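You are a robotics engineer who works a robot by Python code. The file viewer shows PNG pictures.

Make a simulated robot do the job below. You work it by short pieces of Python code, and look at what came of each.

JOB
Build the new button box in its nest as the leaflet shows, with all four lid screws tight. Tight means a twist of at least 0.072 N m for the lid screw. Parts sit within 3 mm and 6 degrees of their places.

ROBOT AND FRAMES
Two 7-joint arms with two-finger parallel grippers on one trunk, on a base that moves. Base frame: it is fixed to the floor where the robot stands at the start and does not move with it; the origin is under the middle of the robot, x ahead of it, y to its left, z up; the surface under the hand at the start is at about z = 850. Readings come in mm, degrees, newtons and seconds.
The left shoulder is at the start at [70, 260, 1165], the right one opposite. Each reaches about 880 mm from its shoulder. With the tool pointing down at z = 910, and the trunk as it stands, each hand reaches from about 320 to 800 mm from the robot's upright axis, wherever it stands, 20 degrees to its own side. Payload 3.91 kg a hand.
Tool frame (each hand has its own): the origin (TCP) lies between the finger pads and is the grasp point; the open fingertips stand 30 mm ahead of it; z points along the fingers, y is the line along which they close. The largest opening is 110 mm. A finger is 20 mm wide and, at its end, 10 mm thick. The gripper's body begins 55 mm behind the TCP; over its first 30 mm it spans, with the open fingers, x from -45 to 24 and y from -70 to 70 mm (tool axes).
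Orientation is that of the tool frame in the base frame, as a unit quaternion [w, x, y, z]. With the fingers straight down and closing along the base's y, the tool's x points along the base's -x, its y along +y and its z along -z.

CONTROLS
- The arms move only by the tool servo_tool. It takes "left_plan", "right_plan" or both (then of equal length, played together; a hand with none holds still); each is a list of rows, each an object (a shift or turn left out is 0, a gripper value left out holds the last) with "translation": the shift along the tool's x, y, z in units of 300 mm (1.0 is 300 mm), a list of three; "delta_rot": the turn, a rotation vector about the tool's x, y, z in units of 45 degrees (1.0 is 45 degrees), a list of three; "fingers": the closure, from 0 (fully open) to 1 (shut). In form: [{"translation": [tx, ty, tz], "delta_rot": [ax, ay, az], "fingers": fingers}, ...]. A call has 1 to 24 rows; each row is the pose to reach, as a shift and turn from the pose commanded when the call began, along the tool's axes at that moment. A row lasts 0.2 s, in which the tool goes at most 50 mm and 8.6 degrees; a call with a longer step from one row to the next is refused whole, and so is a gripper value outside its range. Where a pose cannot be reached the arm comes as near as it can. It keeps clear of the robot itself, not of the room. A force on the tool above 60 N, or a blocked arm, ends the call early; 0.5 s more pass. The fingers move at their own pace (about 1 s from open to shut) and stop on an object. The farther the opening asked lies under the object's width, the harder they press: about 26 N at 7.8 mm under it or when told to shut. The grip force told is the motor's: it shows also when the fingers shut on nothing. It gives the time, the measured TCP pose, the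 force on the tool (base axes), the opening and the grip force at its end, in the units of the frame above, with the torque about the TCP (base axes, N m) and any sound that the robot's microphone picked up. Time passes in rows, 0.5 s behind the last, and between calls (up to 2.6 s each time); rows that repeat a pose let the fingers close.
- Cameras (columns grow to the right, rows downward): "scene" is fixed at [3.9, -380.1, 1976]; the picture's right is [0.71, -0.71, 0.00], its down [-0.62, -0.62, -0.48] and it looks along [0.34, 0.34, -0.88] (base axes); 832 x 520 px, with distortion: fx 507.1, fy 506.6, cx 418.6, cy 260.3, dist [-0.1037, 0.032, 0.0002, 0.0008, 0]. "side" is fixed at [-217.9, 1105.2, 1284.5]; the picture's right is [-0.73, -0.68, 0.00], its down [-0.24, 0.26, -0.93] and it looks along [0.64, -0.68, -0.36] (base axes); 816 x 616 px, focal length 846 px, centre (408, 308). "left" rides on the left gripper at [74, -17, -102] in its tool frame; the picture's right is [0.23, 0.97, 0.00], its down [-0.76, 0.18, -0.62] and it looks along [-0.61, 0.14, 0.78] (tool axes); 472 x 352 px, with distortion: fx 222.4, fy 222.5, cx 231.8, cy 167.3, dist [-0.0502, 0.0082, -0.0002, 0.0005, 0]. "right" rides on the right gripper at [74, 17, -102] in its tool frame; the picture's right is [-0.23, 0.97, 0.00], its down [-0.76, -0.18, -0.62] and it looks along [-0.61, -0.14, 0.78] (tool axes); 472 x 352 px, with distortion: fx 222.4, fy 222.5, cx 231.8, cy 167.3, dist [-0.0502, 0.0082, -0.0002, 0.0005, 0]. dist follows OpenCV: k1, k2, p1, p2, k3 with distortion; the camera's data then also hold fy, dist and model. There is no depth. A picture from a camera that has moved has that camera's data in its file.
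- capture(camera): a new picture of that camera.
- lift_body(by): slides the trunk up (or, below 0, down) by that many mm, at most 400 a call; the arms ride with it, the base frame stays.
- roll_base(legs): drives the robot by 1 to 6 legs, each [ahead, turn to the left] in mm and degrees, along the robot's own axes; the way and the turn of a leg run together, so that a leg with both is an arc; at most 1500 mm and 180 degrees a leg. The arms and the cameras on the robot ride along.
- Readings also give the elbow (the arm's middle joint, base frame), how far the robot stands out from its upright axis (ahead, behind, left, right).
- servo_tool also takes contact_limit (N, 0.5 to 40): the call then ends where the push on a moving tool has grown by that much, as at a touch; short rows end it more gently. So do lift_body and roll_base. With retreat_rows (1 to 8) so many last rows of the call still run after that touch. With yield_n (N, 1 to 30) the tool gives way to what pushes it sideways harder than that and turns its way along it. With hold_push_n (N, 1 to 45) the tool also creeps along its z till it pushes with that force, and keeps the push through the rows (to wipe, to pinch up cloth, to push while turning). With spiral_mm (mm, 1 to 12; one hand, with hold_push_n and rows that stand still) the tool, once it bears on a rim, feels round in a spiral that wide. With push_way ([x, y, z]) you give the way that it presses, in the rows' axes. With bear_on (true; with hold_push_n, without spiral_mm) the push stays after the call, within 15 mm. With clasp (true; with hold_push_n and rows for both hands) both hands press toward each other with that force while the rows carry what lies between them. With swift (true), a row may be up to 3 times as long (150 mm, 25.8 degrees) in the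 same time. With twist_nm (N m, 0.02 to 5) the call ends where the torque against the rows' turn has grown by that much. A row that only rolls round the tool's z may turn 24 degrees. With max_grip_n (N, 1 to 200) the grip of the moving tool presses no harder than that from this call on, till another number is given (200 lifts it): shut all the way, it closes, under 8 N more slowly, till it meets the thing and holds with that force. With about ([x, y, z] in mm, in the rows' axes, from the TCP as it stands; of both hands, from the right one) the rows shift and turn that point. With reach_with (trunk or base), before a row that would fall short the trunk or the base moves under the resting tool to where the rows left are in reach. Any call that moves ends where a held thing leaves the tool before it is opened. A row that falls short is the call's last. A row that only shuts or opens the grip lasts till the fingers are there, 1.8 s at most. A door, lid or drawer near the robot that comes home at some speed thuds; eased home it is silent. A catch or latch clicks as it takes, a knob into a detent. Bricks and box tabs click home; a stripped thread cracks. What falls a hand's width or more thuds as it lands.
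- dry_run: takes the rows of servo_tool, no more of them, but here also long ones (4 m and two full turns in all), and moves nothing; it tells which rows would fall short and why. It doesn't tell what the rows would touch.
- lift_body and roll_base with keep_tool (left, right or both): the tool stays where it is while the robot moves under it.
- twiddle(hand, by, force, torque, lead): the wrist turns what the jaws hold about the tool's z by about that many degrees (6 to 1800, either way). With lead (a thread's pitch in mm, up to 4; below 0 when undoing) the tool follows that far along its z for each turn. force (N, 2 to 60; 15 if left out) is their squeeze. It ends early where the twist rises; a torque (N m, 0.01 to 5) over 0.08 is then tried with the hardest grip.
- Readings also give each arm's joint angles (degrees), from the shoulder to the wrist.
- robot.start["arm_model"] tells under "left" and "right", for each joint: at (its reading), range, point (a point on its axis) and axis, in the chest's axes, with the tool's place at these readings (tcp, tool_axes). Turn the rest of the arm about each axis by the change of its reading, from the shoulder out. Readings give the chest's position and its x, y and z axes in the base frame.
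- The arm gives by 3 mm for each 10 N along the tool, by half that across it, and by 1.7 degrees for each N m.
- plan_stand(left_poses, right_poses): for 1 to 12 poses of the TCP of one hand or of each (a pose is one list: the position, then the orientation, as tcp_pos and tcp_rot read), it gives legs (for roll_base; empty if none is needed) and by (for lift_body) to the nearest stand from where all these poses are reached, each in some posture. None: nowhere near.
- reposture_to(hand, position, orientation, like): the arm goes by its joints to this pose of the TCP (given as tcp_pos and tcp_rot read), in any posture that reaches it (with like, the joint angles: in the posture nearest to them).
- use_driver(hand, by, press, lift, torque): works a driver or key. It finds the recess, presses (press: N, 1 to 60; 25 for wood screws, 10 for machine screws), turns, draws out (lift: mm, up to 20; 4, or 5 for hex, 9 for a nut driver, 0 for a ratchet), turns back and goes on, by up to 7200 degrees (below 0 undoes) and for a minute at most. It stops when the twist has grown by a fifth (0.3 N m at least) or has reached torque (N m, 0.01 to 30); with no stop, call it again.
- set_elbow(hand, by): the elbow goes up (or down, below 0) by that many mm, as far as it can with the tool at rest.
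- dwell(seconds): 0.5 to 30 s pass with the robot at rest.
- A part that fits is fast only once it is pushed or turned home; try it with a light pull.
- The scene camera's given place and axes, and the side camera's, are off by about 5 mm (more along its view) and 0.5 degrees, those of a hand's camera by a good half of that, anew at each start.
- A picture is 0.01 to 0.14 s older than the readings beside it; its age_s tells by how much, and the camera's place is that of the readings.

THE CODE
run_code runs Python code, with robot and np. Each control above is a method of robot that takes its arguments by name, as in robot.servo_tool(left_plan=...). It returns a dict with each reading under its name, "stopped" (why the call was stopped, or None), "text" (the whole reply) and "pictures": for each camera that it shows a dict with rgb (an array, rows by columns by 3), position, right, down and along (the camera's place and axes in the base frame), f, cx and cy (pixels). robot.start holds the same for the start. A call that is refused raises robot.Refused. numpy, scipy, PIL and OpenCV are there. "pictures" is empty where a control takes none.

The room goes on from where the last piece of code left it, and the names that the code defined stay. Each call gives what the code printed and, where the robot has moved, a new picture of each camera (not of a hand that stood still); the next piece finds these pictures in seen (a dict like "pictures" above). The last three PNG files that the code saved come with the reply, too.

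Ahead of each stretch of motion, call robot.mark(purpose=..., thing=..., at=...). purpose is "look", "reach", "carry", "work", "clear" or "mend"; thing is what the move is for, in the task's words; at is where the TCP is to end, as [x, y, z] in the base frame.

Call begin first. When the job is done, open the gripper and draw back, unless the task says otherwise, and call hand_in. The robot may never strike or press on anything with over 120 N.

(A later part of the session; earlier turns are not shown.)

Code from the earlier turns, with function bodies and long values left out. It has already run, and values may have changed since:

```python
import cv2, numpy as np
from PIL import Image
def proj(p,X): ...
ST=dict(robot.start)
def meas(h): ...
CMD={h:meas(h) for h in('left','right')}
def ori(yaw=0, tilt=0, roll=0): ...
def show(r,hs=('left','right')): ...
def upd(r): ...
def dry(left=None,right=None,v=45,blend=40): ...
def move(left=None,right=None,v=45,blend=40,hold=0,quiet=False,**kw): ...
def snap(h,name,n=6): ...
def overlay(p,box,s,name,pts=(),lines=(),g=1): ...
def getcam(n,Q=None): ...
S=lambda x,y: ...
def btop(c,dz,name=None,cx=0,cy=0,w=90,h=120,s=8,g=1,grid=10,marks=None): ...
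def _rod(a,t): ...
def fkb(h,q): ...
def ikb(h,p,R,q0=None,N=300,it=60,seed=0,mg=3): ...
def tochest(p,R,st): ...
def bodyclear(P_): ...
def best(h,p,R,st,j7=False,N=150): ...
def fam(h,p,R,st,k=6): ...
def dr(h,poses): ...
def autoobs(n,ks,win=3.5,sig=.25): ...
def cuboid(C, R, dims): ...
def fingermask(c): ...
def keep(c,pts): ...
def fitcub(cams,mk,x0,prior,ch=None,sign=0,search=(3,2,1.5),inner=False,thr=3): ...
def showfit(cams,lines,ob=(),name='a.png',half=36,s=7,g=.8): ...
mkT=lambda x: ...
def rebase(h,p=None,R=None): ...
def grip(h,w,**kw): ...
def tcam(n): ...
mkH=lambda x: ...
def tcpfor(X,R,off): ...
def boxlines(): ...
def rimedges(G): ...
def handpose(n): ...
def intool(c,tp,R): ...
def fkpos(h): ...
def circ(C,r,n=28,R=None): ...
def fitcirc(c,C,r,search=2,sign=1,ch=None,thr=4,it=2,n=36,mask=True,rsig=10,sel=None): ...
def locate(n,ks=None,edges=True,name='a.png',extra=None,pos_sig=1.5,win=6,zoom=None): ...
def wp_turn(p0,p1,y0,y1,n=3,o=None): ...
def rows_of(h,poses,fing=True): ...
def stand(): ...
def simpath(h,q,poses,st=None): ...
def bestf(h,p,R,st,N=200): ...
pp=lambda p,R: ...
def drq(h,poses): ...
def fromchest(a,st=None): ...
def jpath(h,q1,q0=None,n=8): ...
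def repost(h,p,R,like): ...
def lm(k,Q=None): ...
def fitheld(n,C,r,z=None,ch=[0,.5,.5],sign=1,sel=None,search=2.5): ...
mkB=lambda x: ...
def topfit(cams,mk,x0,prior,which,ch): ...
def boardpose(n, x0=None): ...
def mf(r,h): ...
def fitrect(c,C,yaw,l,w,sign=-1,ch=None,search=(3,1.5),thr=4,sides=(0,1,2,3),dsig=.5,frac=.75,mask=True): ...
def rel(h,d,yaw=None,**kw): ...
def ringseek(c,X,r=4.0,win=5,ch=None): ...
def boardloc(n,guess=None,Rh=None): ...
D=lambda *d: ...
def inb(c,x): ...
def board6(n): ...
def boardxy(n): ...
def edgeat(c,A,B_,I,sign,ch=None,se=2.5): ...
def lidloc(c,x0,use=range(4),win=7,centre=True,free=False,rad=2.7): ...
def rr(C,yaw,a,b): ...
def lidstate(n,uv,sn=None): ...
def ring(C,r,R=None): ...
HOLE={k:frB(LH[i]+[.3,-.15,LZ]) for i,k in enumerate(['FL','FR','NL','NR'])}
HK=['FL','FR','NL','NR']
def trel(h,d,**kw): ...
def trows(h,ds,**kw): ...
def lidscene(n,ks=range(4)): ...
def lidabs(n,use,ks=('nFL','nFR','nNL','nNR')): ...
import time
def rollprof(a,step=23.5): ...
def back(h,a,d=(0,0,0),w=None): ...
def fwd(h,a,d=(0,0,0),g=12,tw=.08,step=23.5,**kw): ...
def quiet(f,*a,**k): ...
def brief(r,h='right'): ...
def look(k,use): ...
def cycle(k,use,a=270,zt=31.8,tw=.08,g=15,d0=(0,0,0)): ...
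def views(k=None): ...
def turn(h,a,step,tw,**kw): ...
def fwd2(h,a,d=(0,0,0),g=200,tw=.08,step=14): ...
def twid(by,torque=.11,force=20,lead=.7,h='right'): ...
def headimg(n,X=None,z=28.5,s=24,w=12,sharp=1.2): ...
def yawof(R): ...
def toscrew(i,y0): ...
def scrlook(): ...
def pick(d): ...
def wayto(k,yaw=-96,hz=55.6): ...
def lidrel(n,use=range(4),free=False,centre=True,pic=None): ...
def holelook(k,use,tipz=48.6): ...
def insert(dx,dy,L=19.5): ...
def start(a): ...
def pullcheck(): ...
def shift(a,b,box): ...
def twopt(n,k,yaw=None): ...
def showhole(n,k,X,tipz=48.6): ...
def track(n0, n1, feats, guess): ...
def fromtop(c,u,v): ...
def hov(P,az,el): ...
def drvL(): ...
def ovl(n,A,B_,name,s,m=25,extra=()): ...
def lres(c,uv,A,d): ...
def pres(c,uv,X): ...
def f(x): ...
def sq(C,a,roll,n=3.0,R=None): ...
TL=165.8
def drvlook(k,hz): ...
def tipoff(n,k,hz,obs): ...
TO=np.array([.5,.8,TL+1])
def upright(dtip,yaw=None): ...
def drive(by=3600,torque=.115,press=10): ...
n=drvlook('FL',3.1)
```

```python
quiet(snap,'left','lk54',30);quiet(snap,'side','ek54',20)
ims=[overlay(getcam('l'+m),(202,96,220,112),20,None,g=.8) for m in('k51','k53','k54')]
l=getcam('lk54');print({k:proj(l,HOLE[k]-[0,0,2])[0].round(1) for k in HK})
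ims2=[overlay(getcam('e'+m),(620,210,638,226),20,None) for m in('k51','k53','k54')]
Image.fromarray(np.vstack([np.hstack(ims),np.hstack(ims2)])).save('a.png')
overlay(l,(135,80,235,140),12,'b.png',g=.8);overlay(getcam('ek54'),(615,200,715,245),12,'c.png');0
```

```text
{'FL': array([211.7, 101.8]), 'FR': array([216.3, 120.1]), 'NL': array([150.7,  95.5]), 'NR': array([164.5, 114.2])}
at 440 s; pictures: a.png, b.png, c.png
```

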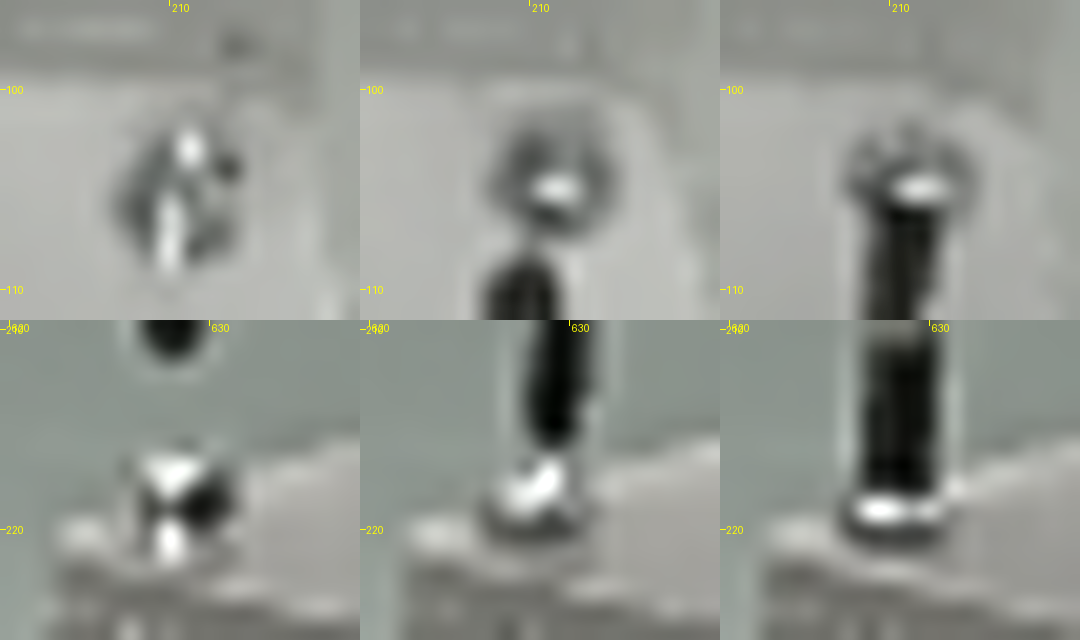

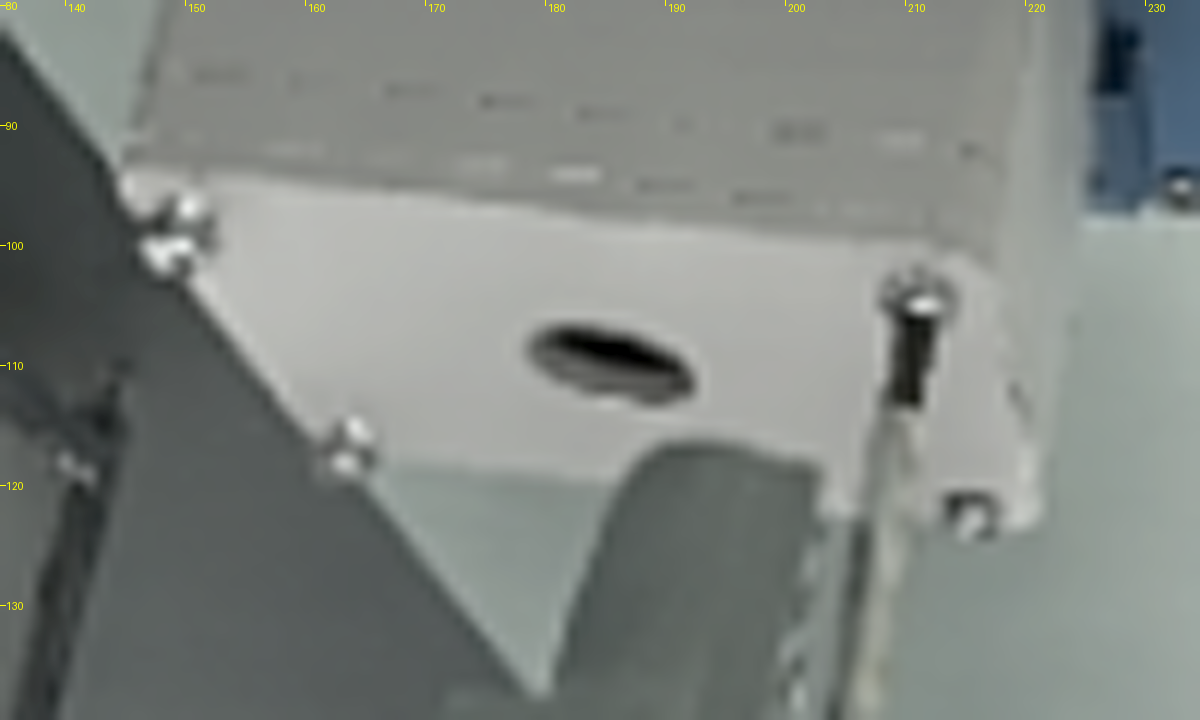

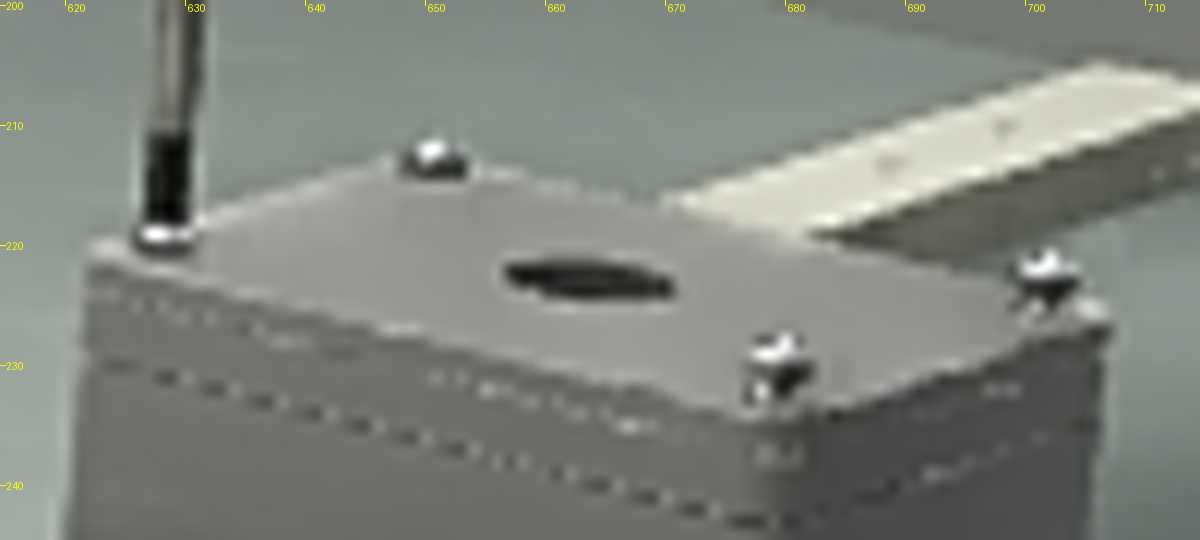

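```python
def probe(steps,lim=.115):
    out=[];j0=ST['right_joint angles'][6];y0=yawof(meas('right')[1]);a=0
    for i,s_ in enumerate(steps):
        rows=[(0,0,0,0)]*(3 if i==0 else 0)+[(0,0,0,s_/2),(0,0,0,s_)]
        r=quiet(trows,'right',rows,hold_push_n=10,bear_on=True,twist_nm=.2);a+=s_
        R=meas('right')[1];T=R.inv().apply(r['right_torque']);F=R.inv().apply(r['right_contact_force']);tz=-(T[2]-np.cross(TO/1000,F)[2])
        print('  cmd',a,'turned',round((y0-yawof(R)+180)%360-180,1),'twist',round(tz,3),'F',r['right_contact_force'],'z',meas('right')[0][2],r['stopped'] or '',[l for l in r['text'].split('\n') if 'heard' in l]);out.append(tz)
        if tz>=lim or r['stopped']: break
    return out
o=probe([3,3,3,3,3])
```

```text
cmd 3 turned 3.0 twist 0.02 F [0.4, 0.8, 7.7] z 1090.3  []
  cmd 6 turned 5.8 twist -0.0 F [-0.1, -0.2, 8.7] z 1090.2  []
  cmd 9 turned 8.8 twist 0.03 F [-1.3, -0.2, 7.7] z 1089.1  []
  cmd 12 turned 11.3 twist 0.199 F [-0.6, -1.4, 10.7] z 1089.1  []
at 444 s; pictures: scene, right, side
```

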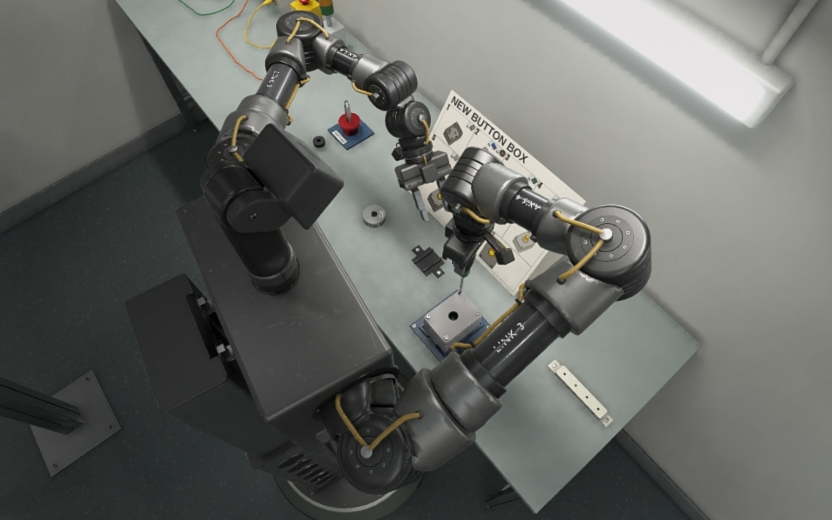

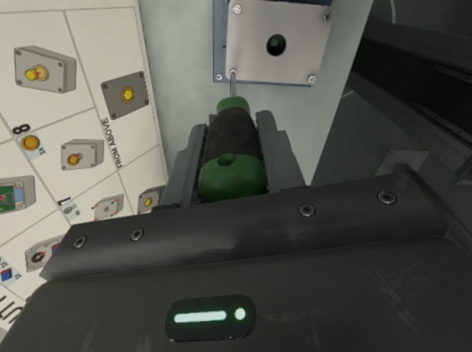

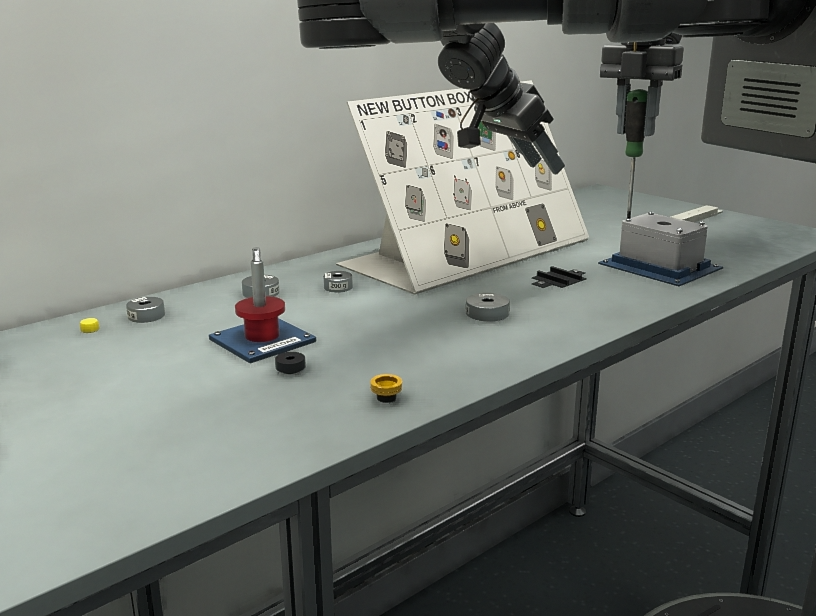

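```python
import inspect
k='NR';Rn=ori(-160);P=HOLE[k]+[0,0,7.5+8]-Rn.apply(TO)
robot.mark(purpose='reach',thing='near-right lid screw, with the screwdriver',at=P.tolist())
r=quiet(trows,'right',[(0,0,-1,-2),(0,0,-4,-4),(0,0,-10,-4),(0,0,-17,-4),(0,0,-20,-4)]);brief(r);print(meas('right')[0])
print(drq('right',[(P,Rn)]))
```

```text
t 445.3 F [-0.1, -1.1, -1.1] T [0.02, 0.01, 0.03] w 31.9 gf 26.1 j7 90.1 j1 115.9  []
[ 414.6 -102.4 1106.2]
every row is in reach
at 445 s; pictures: scene, right, side
```

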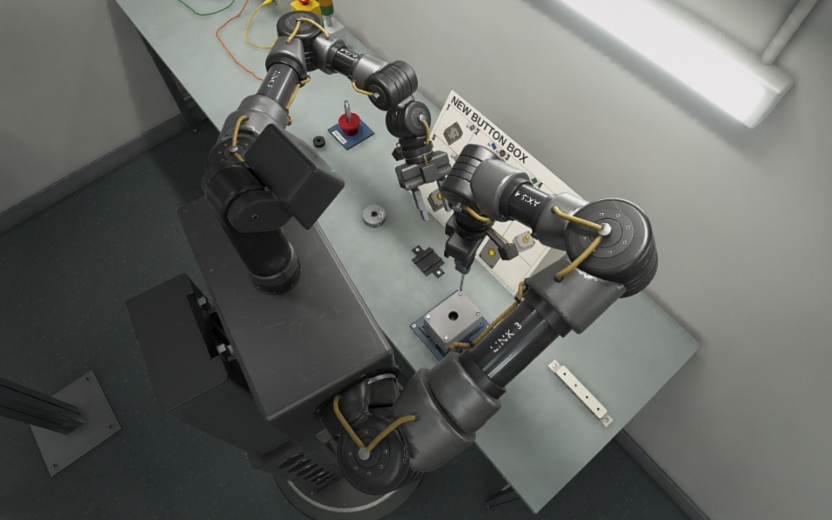

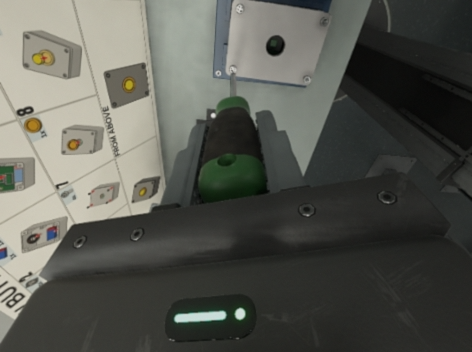

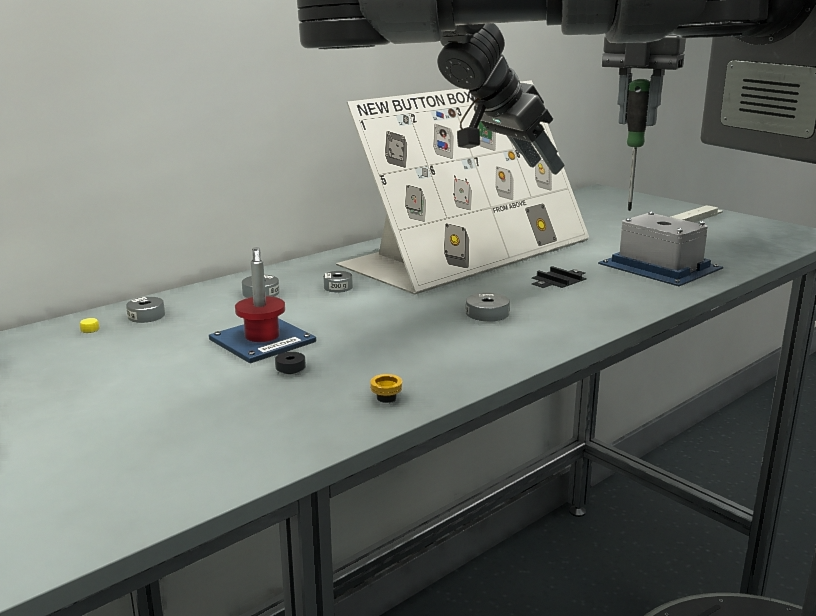

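```python
rebase('right')
P=HOLE[k]+[0,0,7.5+10]-Rn.apply(TO)
mid=(meas('right')[0]+P)/2+[0,0,4]
r=move(right=[(P,Rn)],v=25);print(meas('right')[0]-P)
n=drvlook(k,7.5)
```

```text
t 451.3 stopped: None
  right pos [ 313.8 -153.9 1105.6] err [ 0.28  0.12 -0.3 ] rerr [0.   0.   0.04] F [0.1, 0.4, -1.0] T [-0.01, 0.02, 0.0] w 31.9 gf 26.1 
    J [118.7, 5.3, -97.7, 142.0, -64.3, 13.8, 13.5]
  > right joints allow a turn about the tool's z of: [160.0, -180.0]
[ 0.28  0.12 -0.3 ]
k55 tip-head by readings [ 0.28  0.12 10.7 ]
at 451 s; pictures: scene, right, side, a.png, b.png
```

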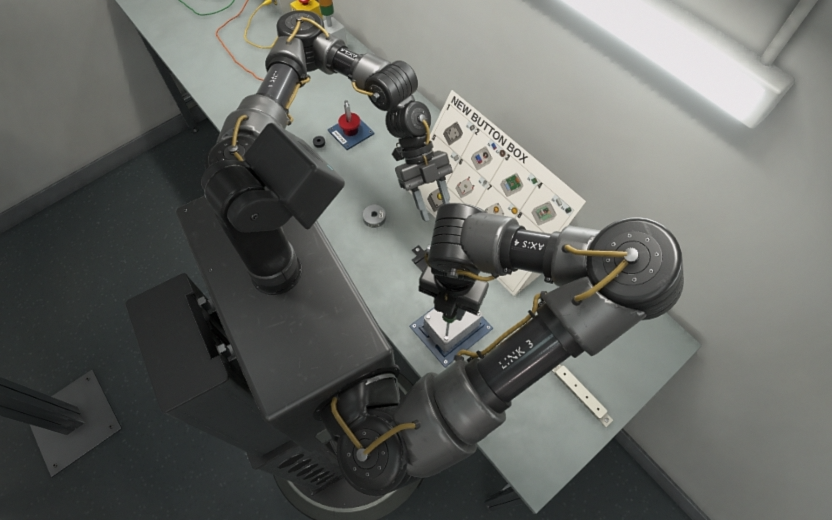

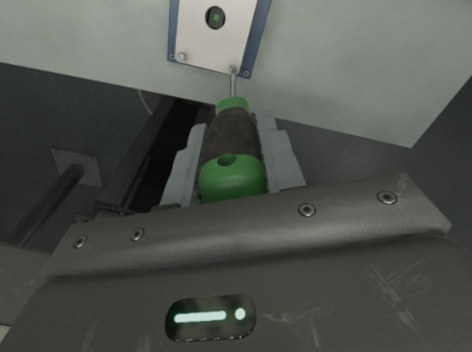

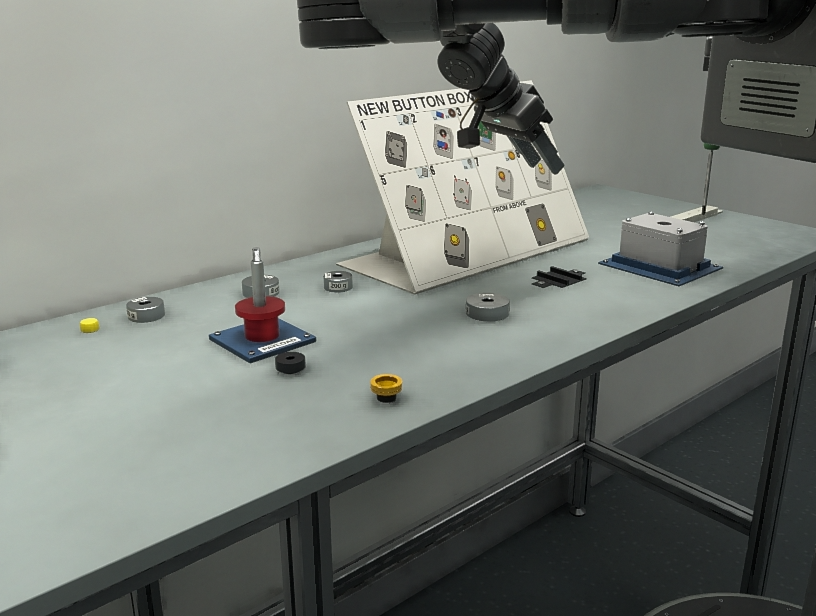

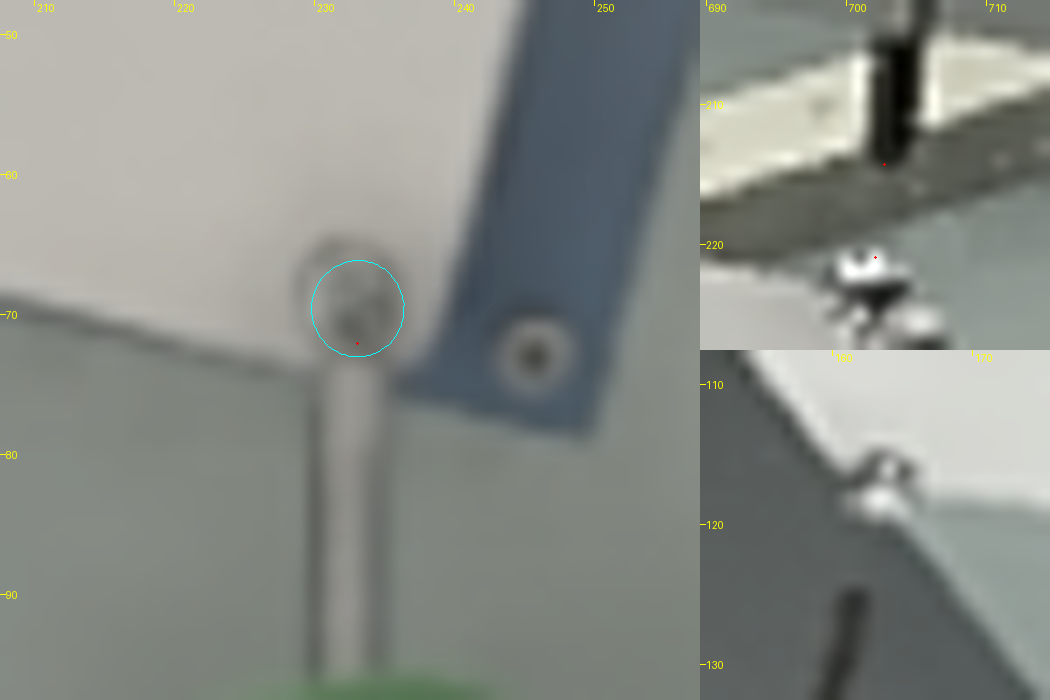

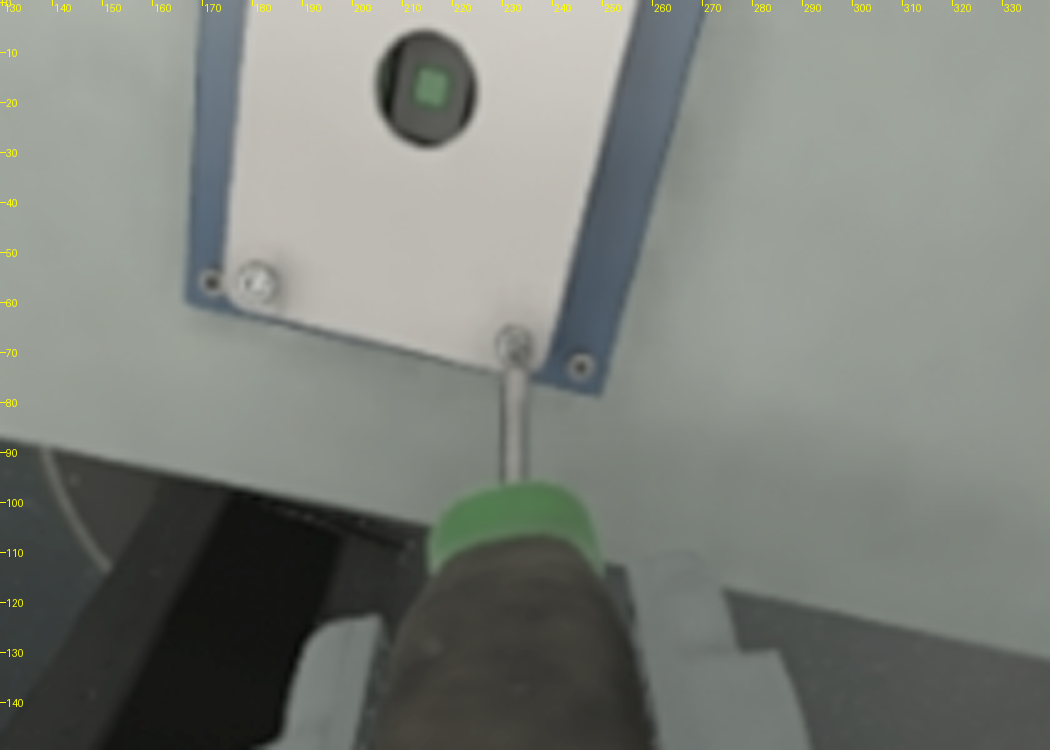

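```python
x=tipoff(n,k,7.5,{'':((232.7,71.5),(232.3,68.4),(.3,1.5)),'e':((703.0,214.3),(701.5,221.0),(.3,.6)),'l':((161.6,124.7),(163.3,117.8),(.3,.6))})
```

```text
tip-head [-0.74 -0.53 11.71] res [ 0.02  0.17  0.1  -0.88  0.11 -1.05]
at 451 s; pictures: none, as the robot has not moved
```

```python
upright(np.array([.6,.4,-5.5]));p,R=meas('right');print(p+R.apply(TO)-HOLE[k])
r=drive();print(r['text'][:700])
```

```text
t 451.9 F [0.3, 0.8, -1.0] T [-0.01, 0.04, -0.03] w 31.9 gf 26.1 j7 13.4 j1 117.9  []
[ 2.38  1.32 11.3 ]
t 512.0 stopped: None
  right pos [ 315.  -153.4 1095.8] err [0. 0. 0.] rerr [0. 0. 0.] F [0.5, -1.6, -0.8] T [0.04, -0.02, 0.0] w 31.9 gf 25.6 
    J [118.0, 4.6, -99.7, 141.8, -63.5, 11.8, 117.7]
  > turned: 741.0
dt 60.10000000000002 wall 182.97980260849 dz -3.900000000000091 lean [-0.08 -0.08] yaw 95.51437034250911 chest [41.9, -11.1, 1285.0]
t: 512.0
left_tcp_pos: [487.2, 57.8, 1045.9]
left_tcp_rot: [0.203, 0.764, 0.548, -0.274]
left_contact_force: [0.3, -0.7, 0.7]
left_torque: [0.0, 0.0, -0.02]
left_gripper_width: 45.5
left_finger_force: 0.0
left_joint angles: [85.2, 55.3, -90.5, 126.7, -51.0, 10.2, 68.8]
left_elbow: [476.6, 449.9, 1261.0]
right_tcp_pos: [315.0, -153.4, 1095.8]
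right_tcp_rot: [0.001, 0.74, -0.672, 0.0]
right_contact_force: [0.5, -1.6, -0.8]
right_torque: [0.04, -0.02, 0.0]
right_gripper_width: 31.9
right_finger_force: 25.6
right_joint angles: [118.0, 4.6, -99.7, 141.8, -63.5, 11.8, 117.7]
right_elbow: [373.0, -366.5, 1457.5]
trunk travel left (down, up): [-793.0, 147.0]
robot x, y, heading: [42.4, -11.8, -14.3]
at 512 s; pictures: scene, right, side
```

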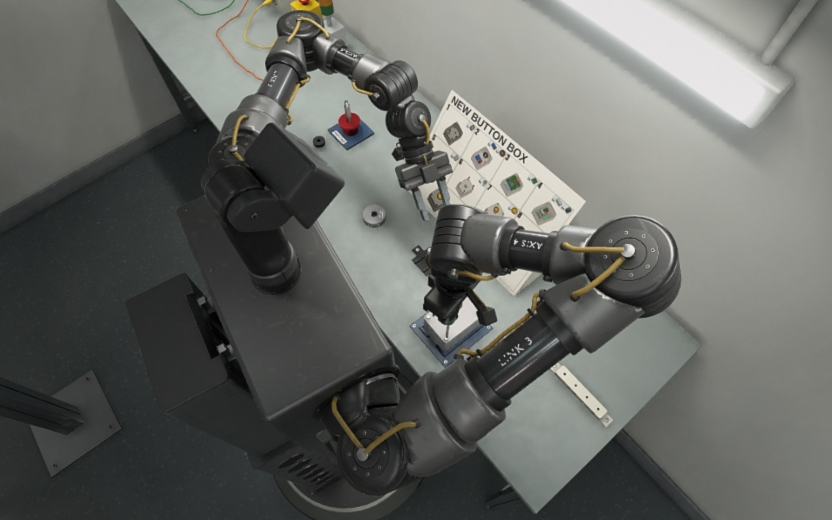

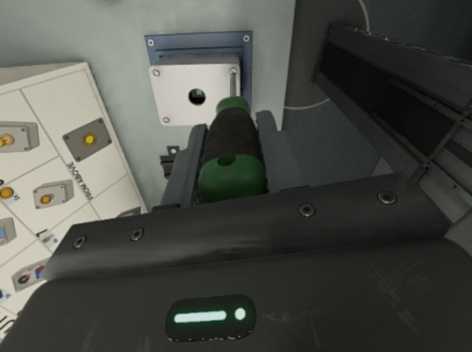

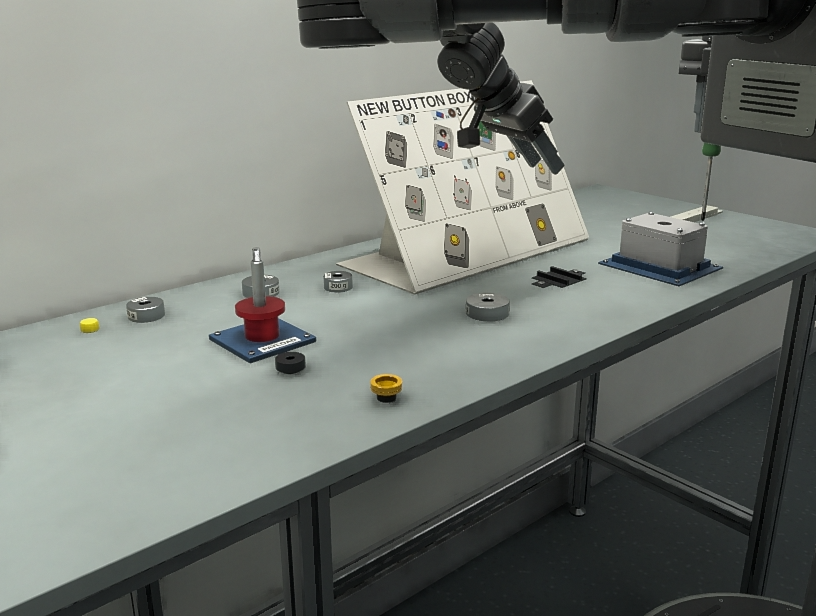

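```python
n=drvlook(k,5)
```

```text
k56 tip-head by readings [-0.24  0.38  3.4 ]
at 512 s; pictures: a.png, b.png
```

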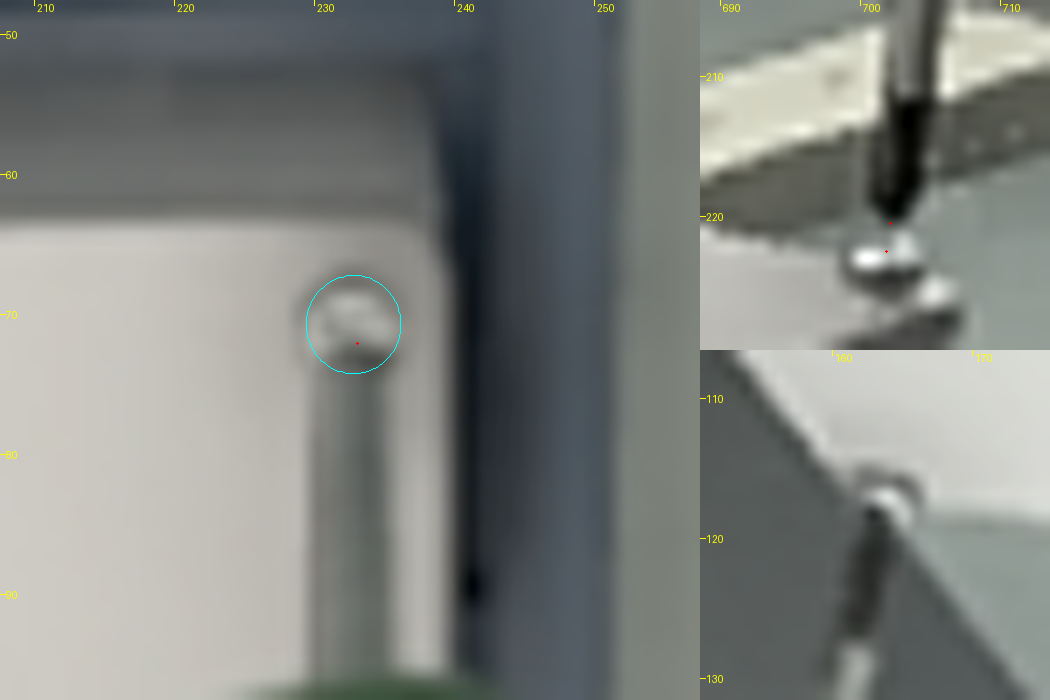

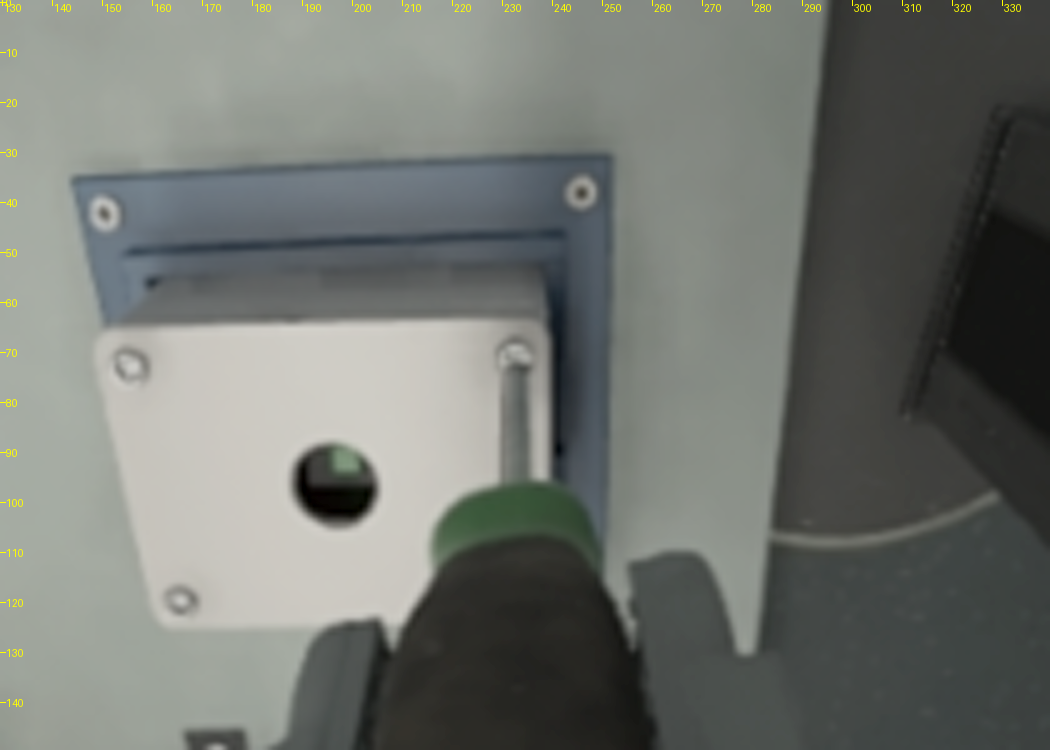

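```python
r=drive()
```

```text
t 540.1 stopped: the twist has grown
  right pos [ 315.3 -152.  1090. ] err [0. 0. 0.] rerr [0. 0. 0.] F [-0.7, 0.1, 0.8] T [0.04, 0.01, 0.02] w 31.9 gf 26.1 
    J [115.9, 4.4, -98.5, 141.7, -65.8, 11.4, 31.0]
  > turned: 462.0
  > stopped: the twist has grown
dt 28.100000000000023 wall 84.00863456726074 dz -5.7999999999999545 lean [-0.34 -0.24] yaw -177.48006626967185 chest [41.8, -11.8, 1282.4]
at 540 s; pictures: scene, right, side
```

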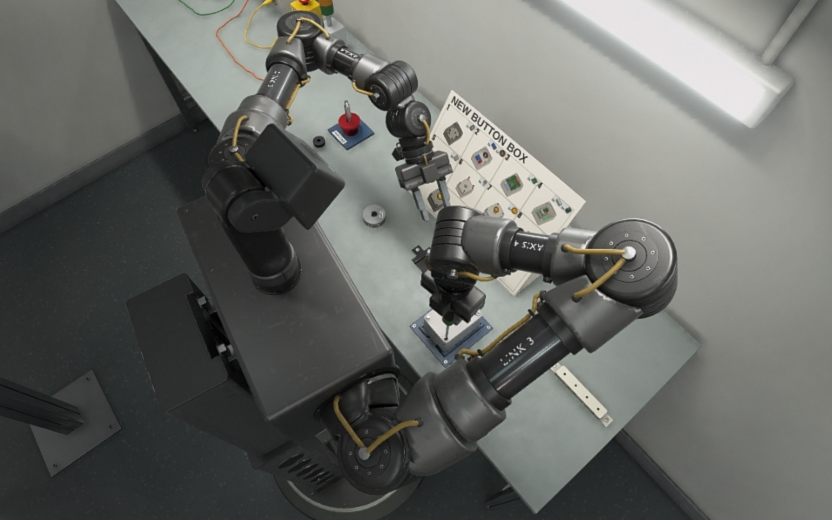

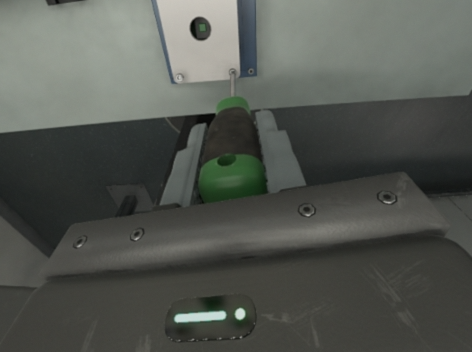

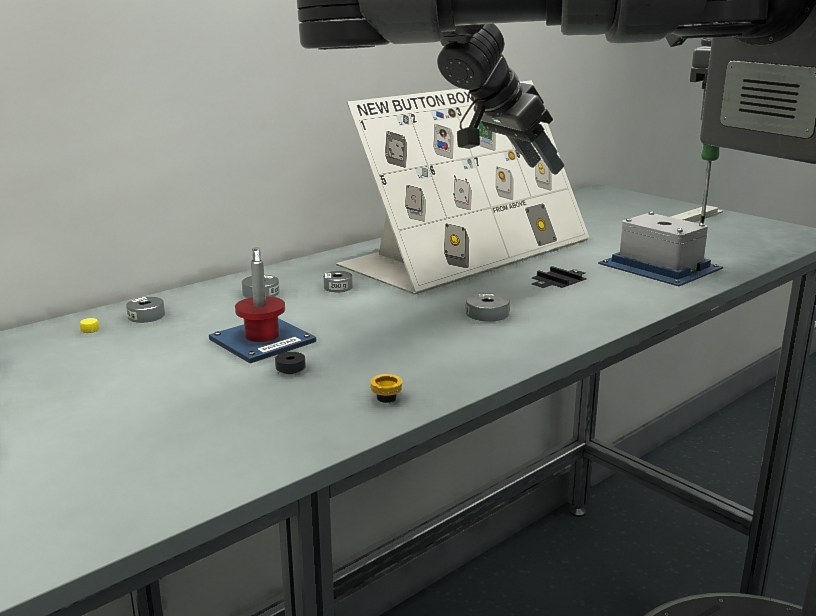

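```python
k='NL';Rn=ori(-160);P=HOLE[k]+[0,0,7.5+7]-Rn.apply(TO)
robot.mark(purpose='reach',thing='near-left lid screw, with the screwdriver',at=P.tolist())
p,R=meas('right')
W=[(p+[0,0,20],R),(P+[0,-12,6],Rn),(P,Rn)]
dry(right=W,v=20,blend=10)
```

```text
9 rows: every row is in reach
at 540 s; pictures: scene, side
```

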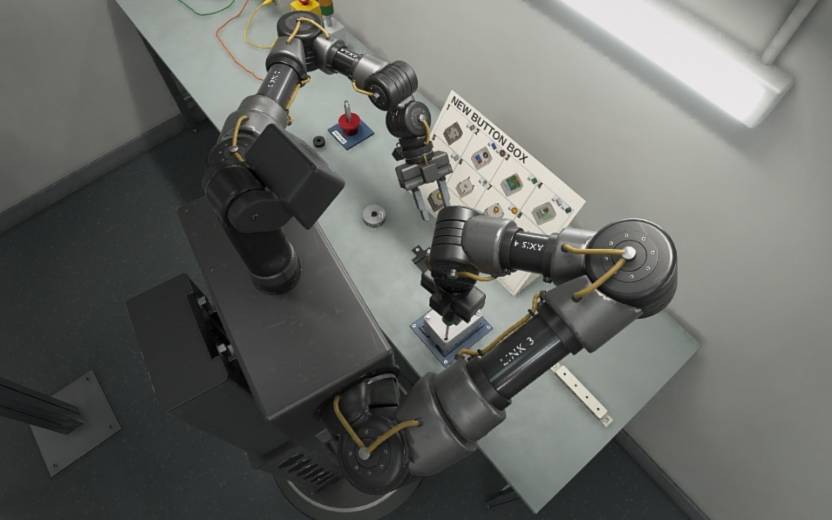

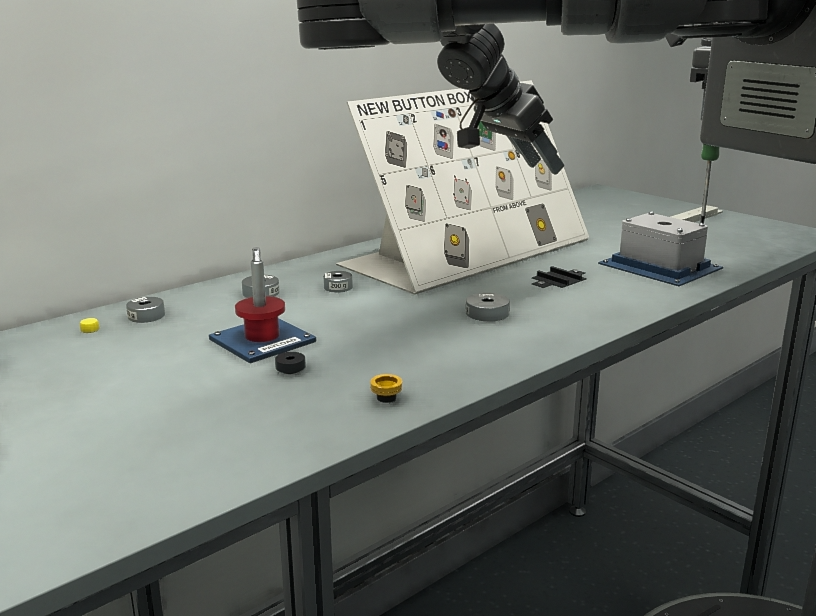

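```python
r=move(right=W,v=16,blend=10);print(meas('right')[0]-P)
n=drvlook(k,7.5)
```

```text
t 542.8 stopped: None
  right pos [ 320.5  -93.3 1103.2] err [ 0.31 -1.2   0.3 ] rerr [-0.01 -0.58 -0.55] F [0.2, -1.0, -0.8] T [0.01, 0.0, -0.01] w 31.9 gf 25.6 
    J [117.8, -4.1, -95.4, 134.5, -65.2, 14.2, 16.6]
  > right joints allow a turn about the tool's z of: [150.0, -180.0]
[ 0.31 -1.2   0.3 ]
k57 tip-head by readings [ 1.99 -1.25  8.32]
at 543 s; pictures: scene, right, side, a.png, b.png
```

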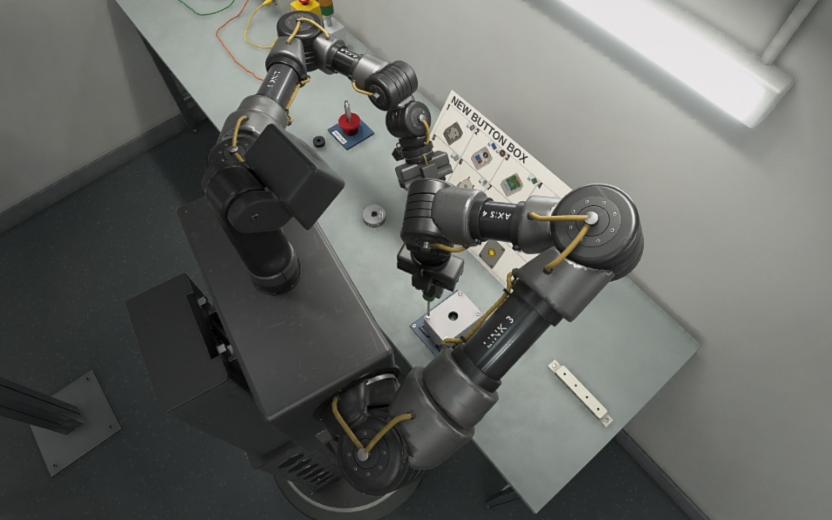

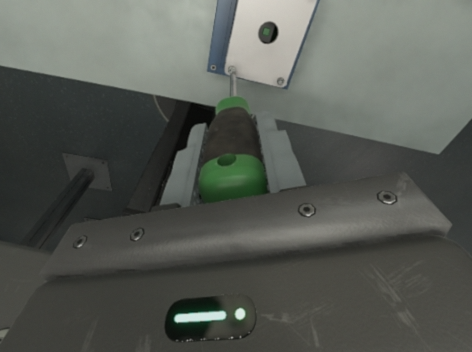

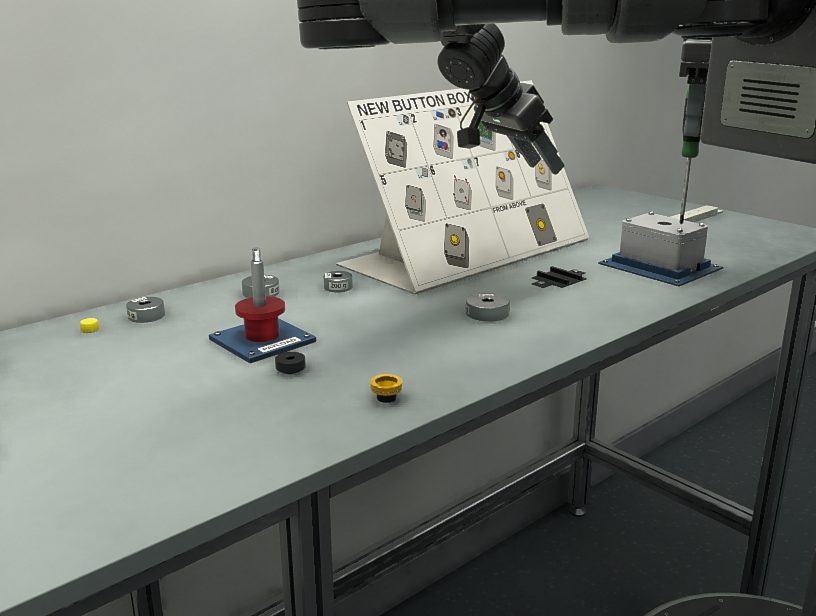

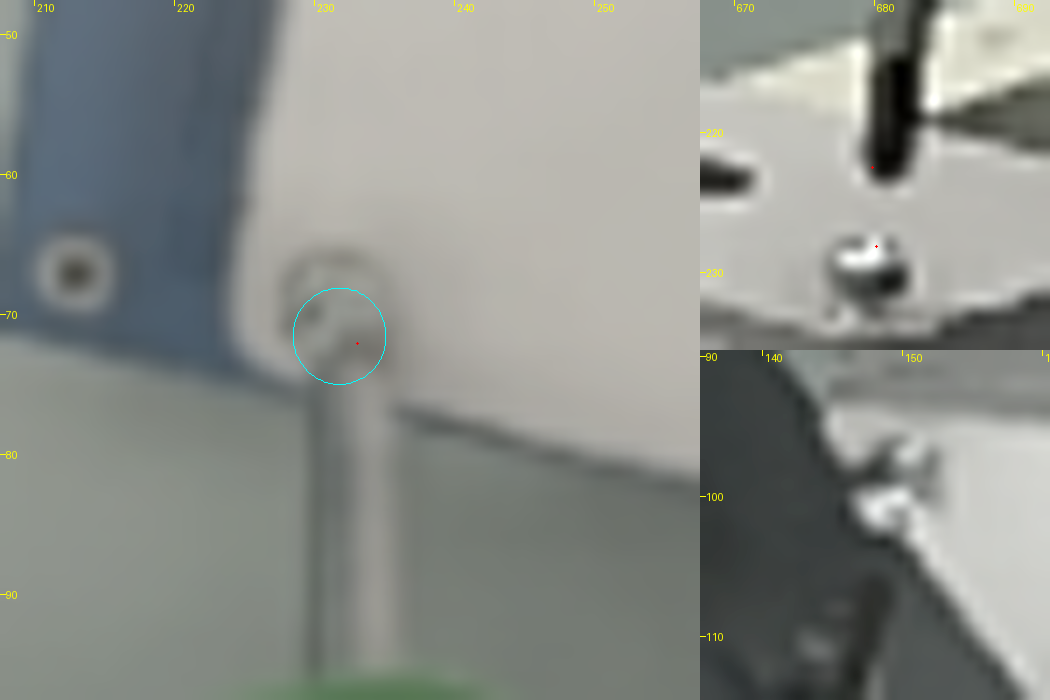

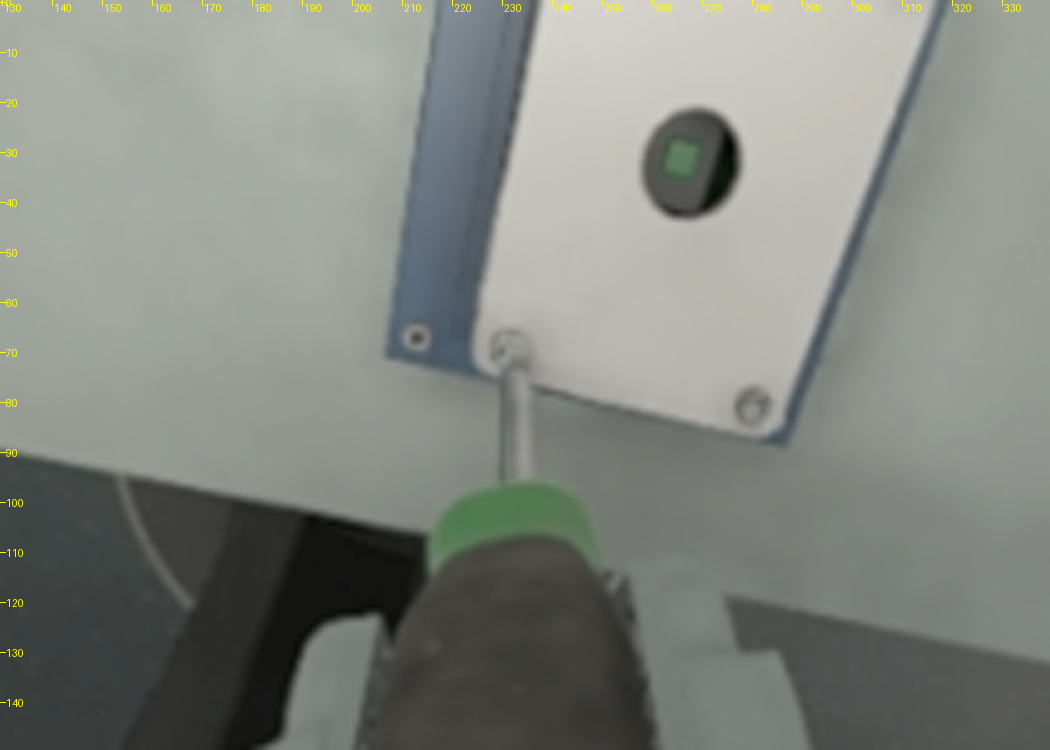

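```python
x=tipoff(n,k,7.5,{'':((232.7,71.5),(231.4,69.3),(.3,1.5)),'e':((680.7,223.4),(679.6,228.5),(.3,.6)),'l':((148.3,105.8),(149.0,100.8),(.3,.6))})
```

```text
tip-head [-0.12 -1.56  7.54] res [-0.04 -0.17  0.03  0.19  0.01  0.22]
at 543 s; pictures: none, as the robot has not moved
```

```python
upright(np.array([.1,1.1,-2.]));p,R=meas('right');print(p+R.apply(TO)-HOLE[k])
r=drive()
n=drvlook(k,5)
```

```text
t 543.5 F [0.8, 0.6, -1.1] T [-0.01, 0.01, 0.04] w 31.9 gf 26.7 j7 15.5 j1 117.2  []
[-0.63  0.03 11.7 ]
t 603.2 stopped: None
  right pos [ 321.7  -91.1 1096.4] err [0. 0. 0.] rerr [0. 0. 0.] F [-0.3, 0.3, -0.7] T [0.02, 0.01, 0.02] w 31.9 gf 25.9 
    J [111.9, -4.1, -91.2, 133.1, -72.5, 14.4, 120.7]
  > turned: 669.0
dt 59.700000000000045 wall 186.88582134246826 dz -3.699999999999818 lean [-0.65 -0.02] yaw 94.21208401960878 chest [41.5, -11.9, 1282.0]
k58 tip-head by readings [-1.87  0.96  4.02]
at 603 s; pictures: scene, right, side, a.png, b.png
```

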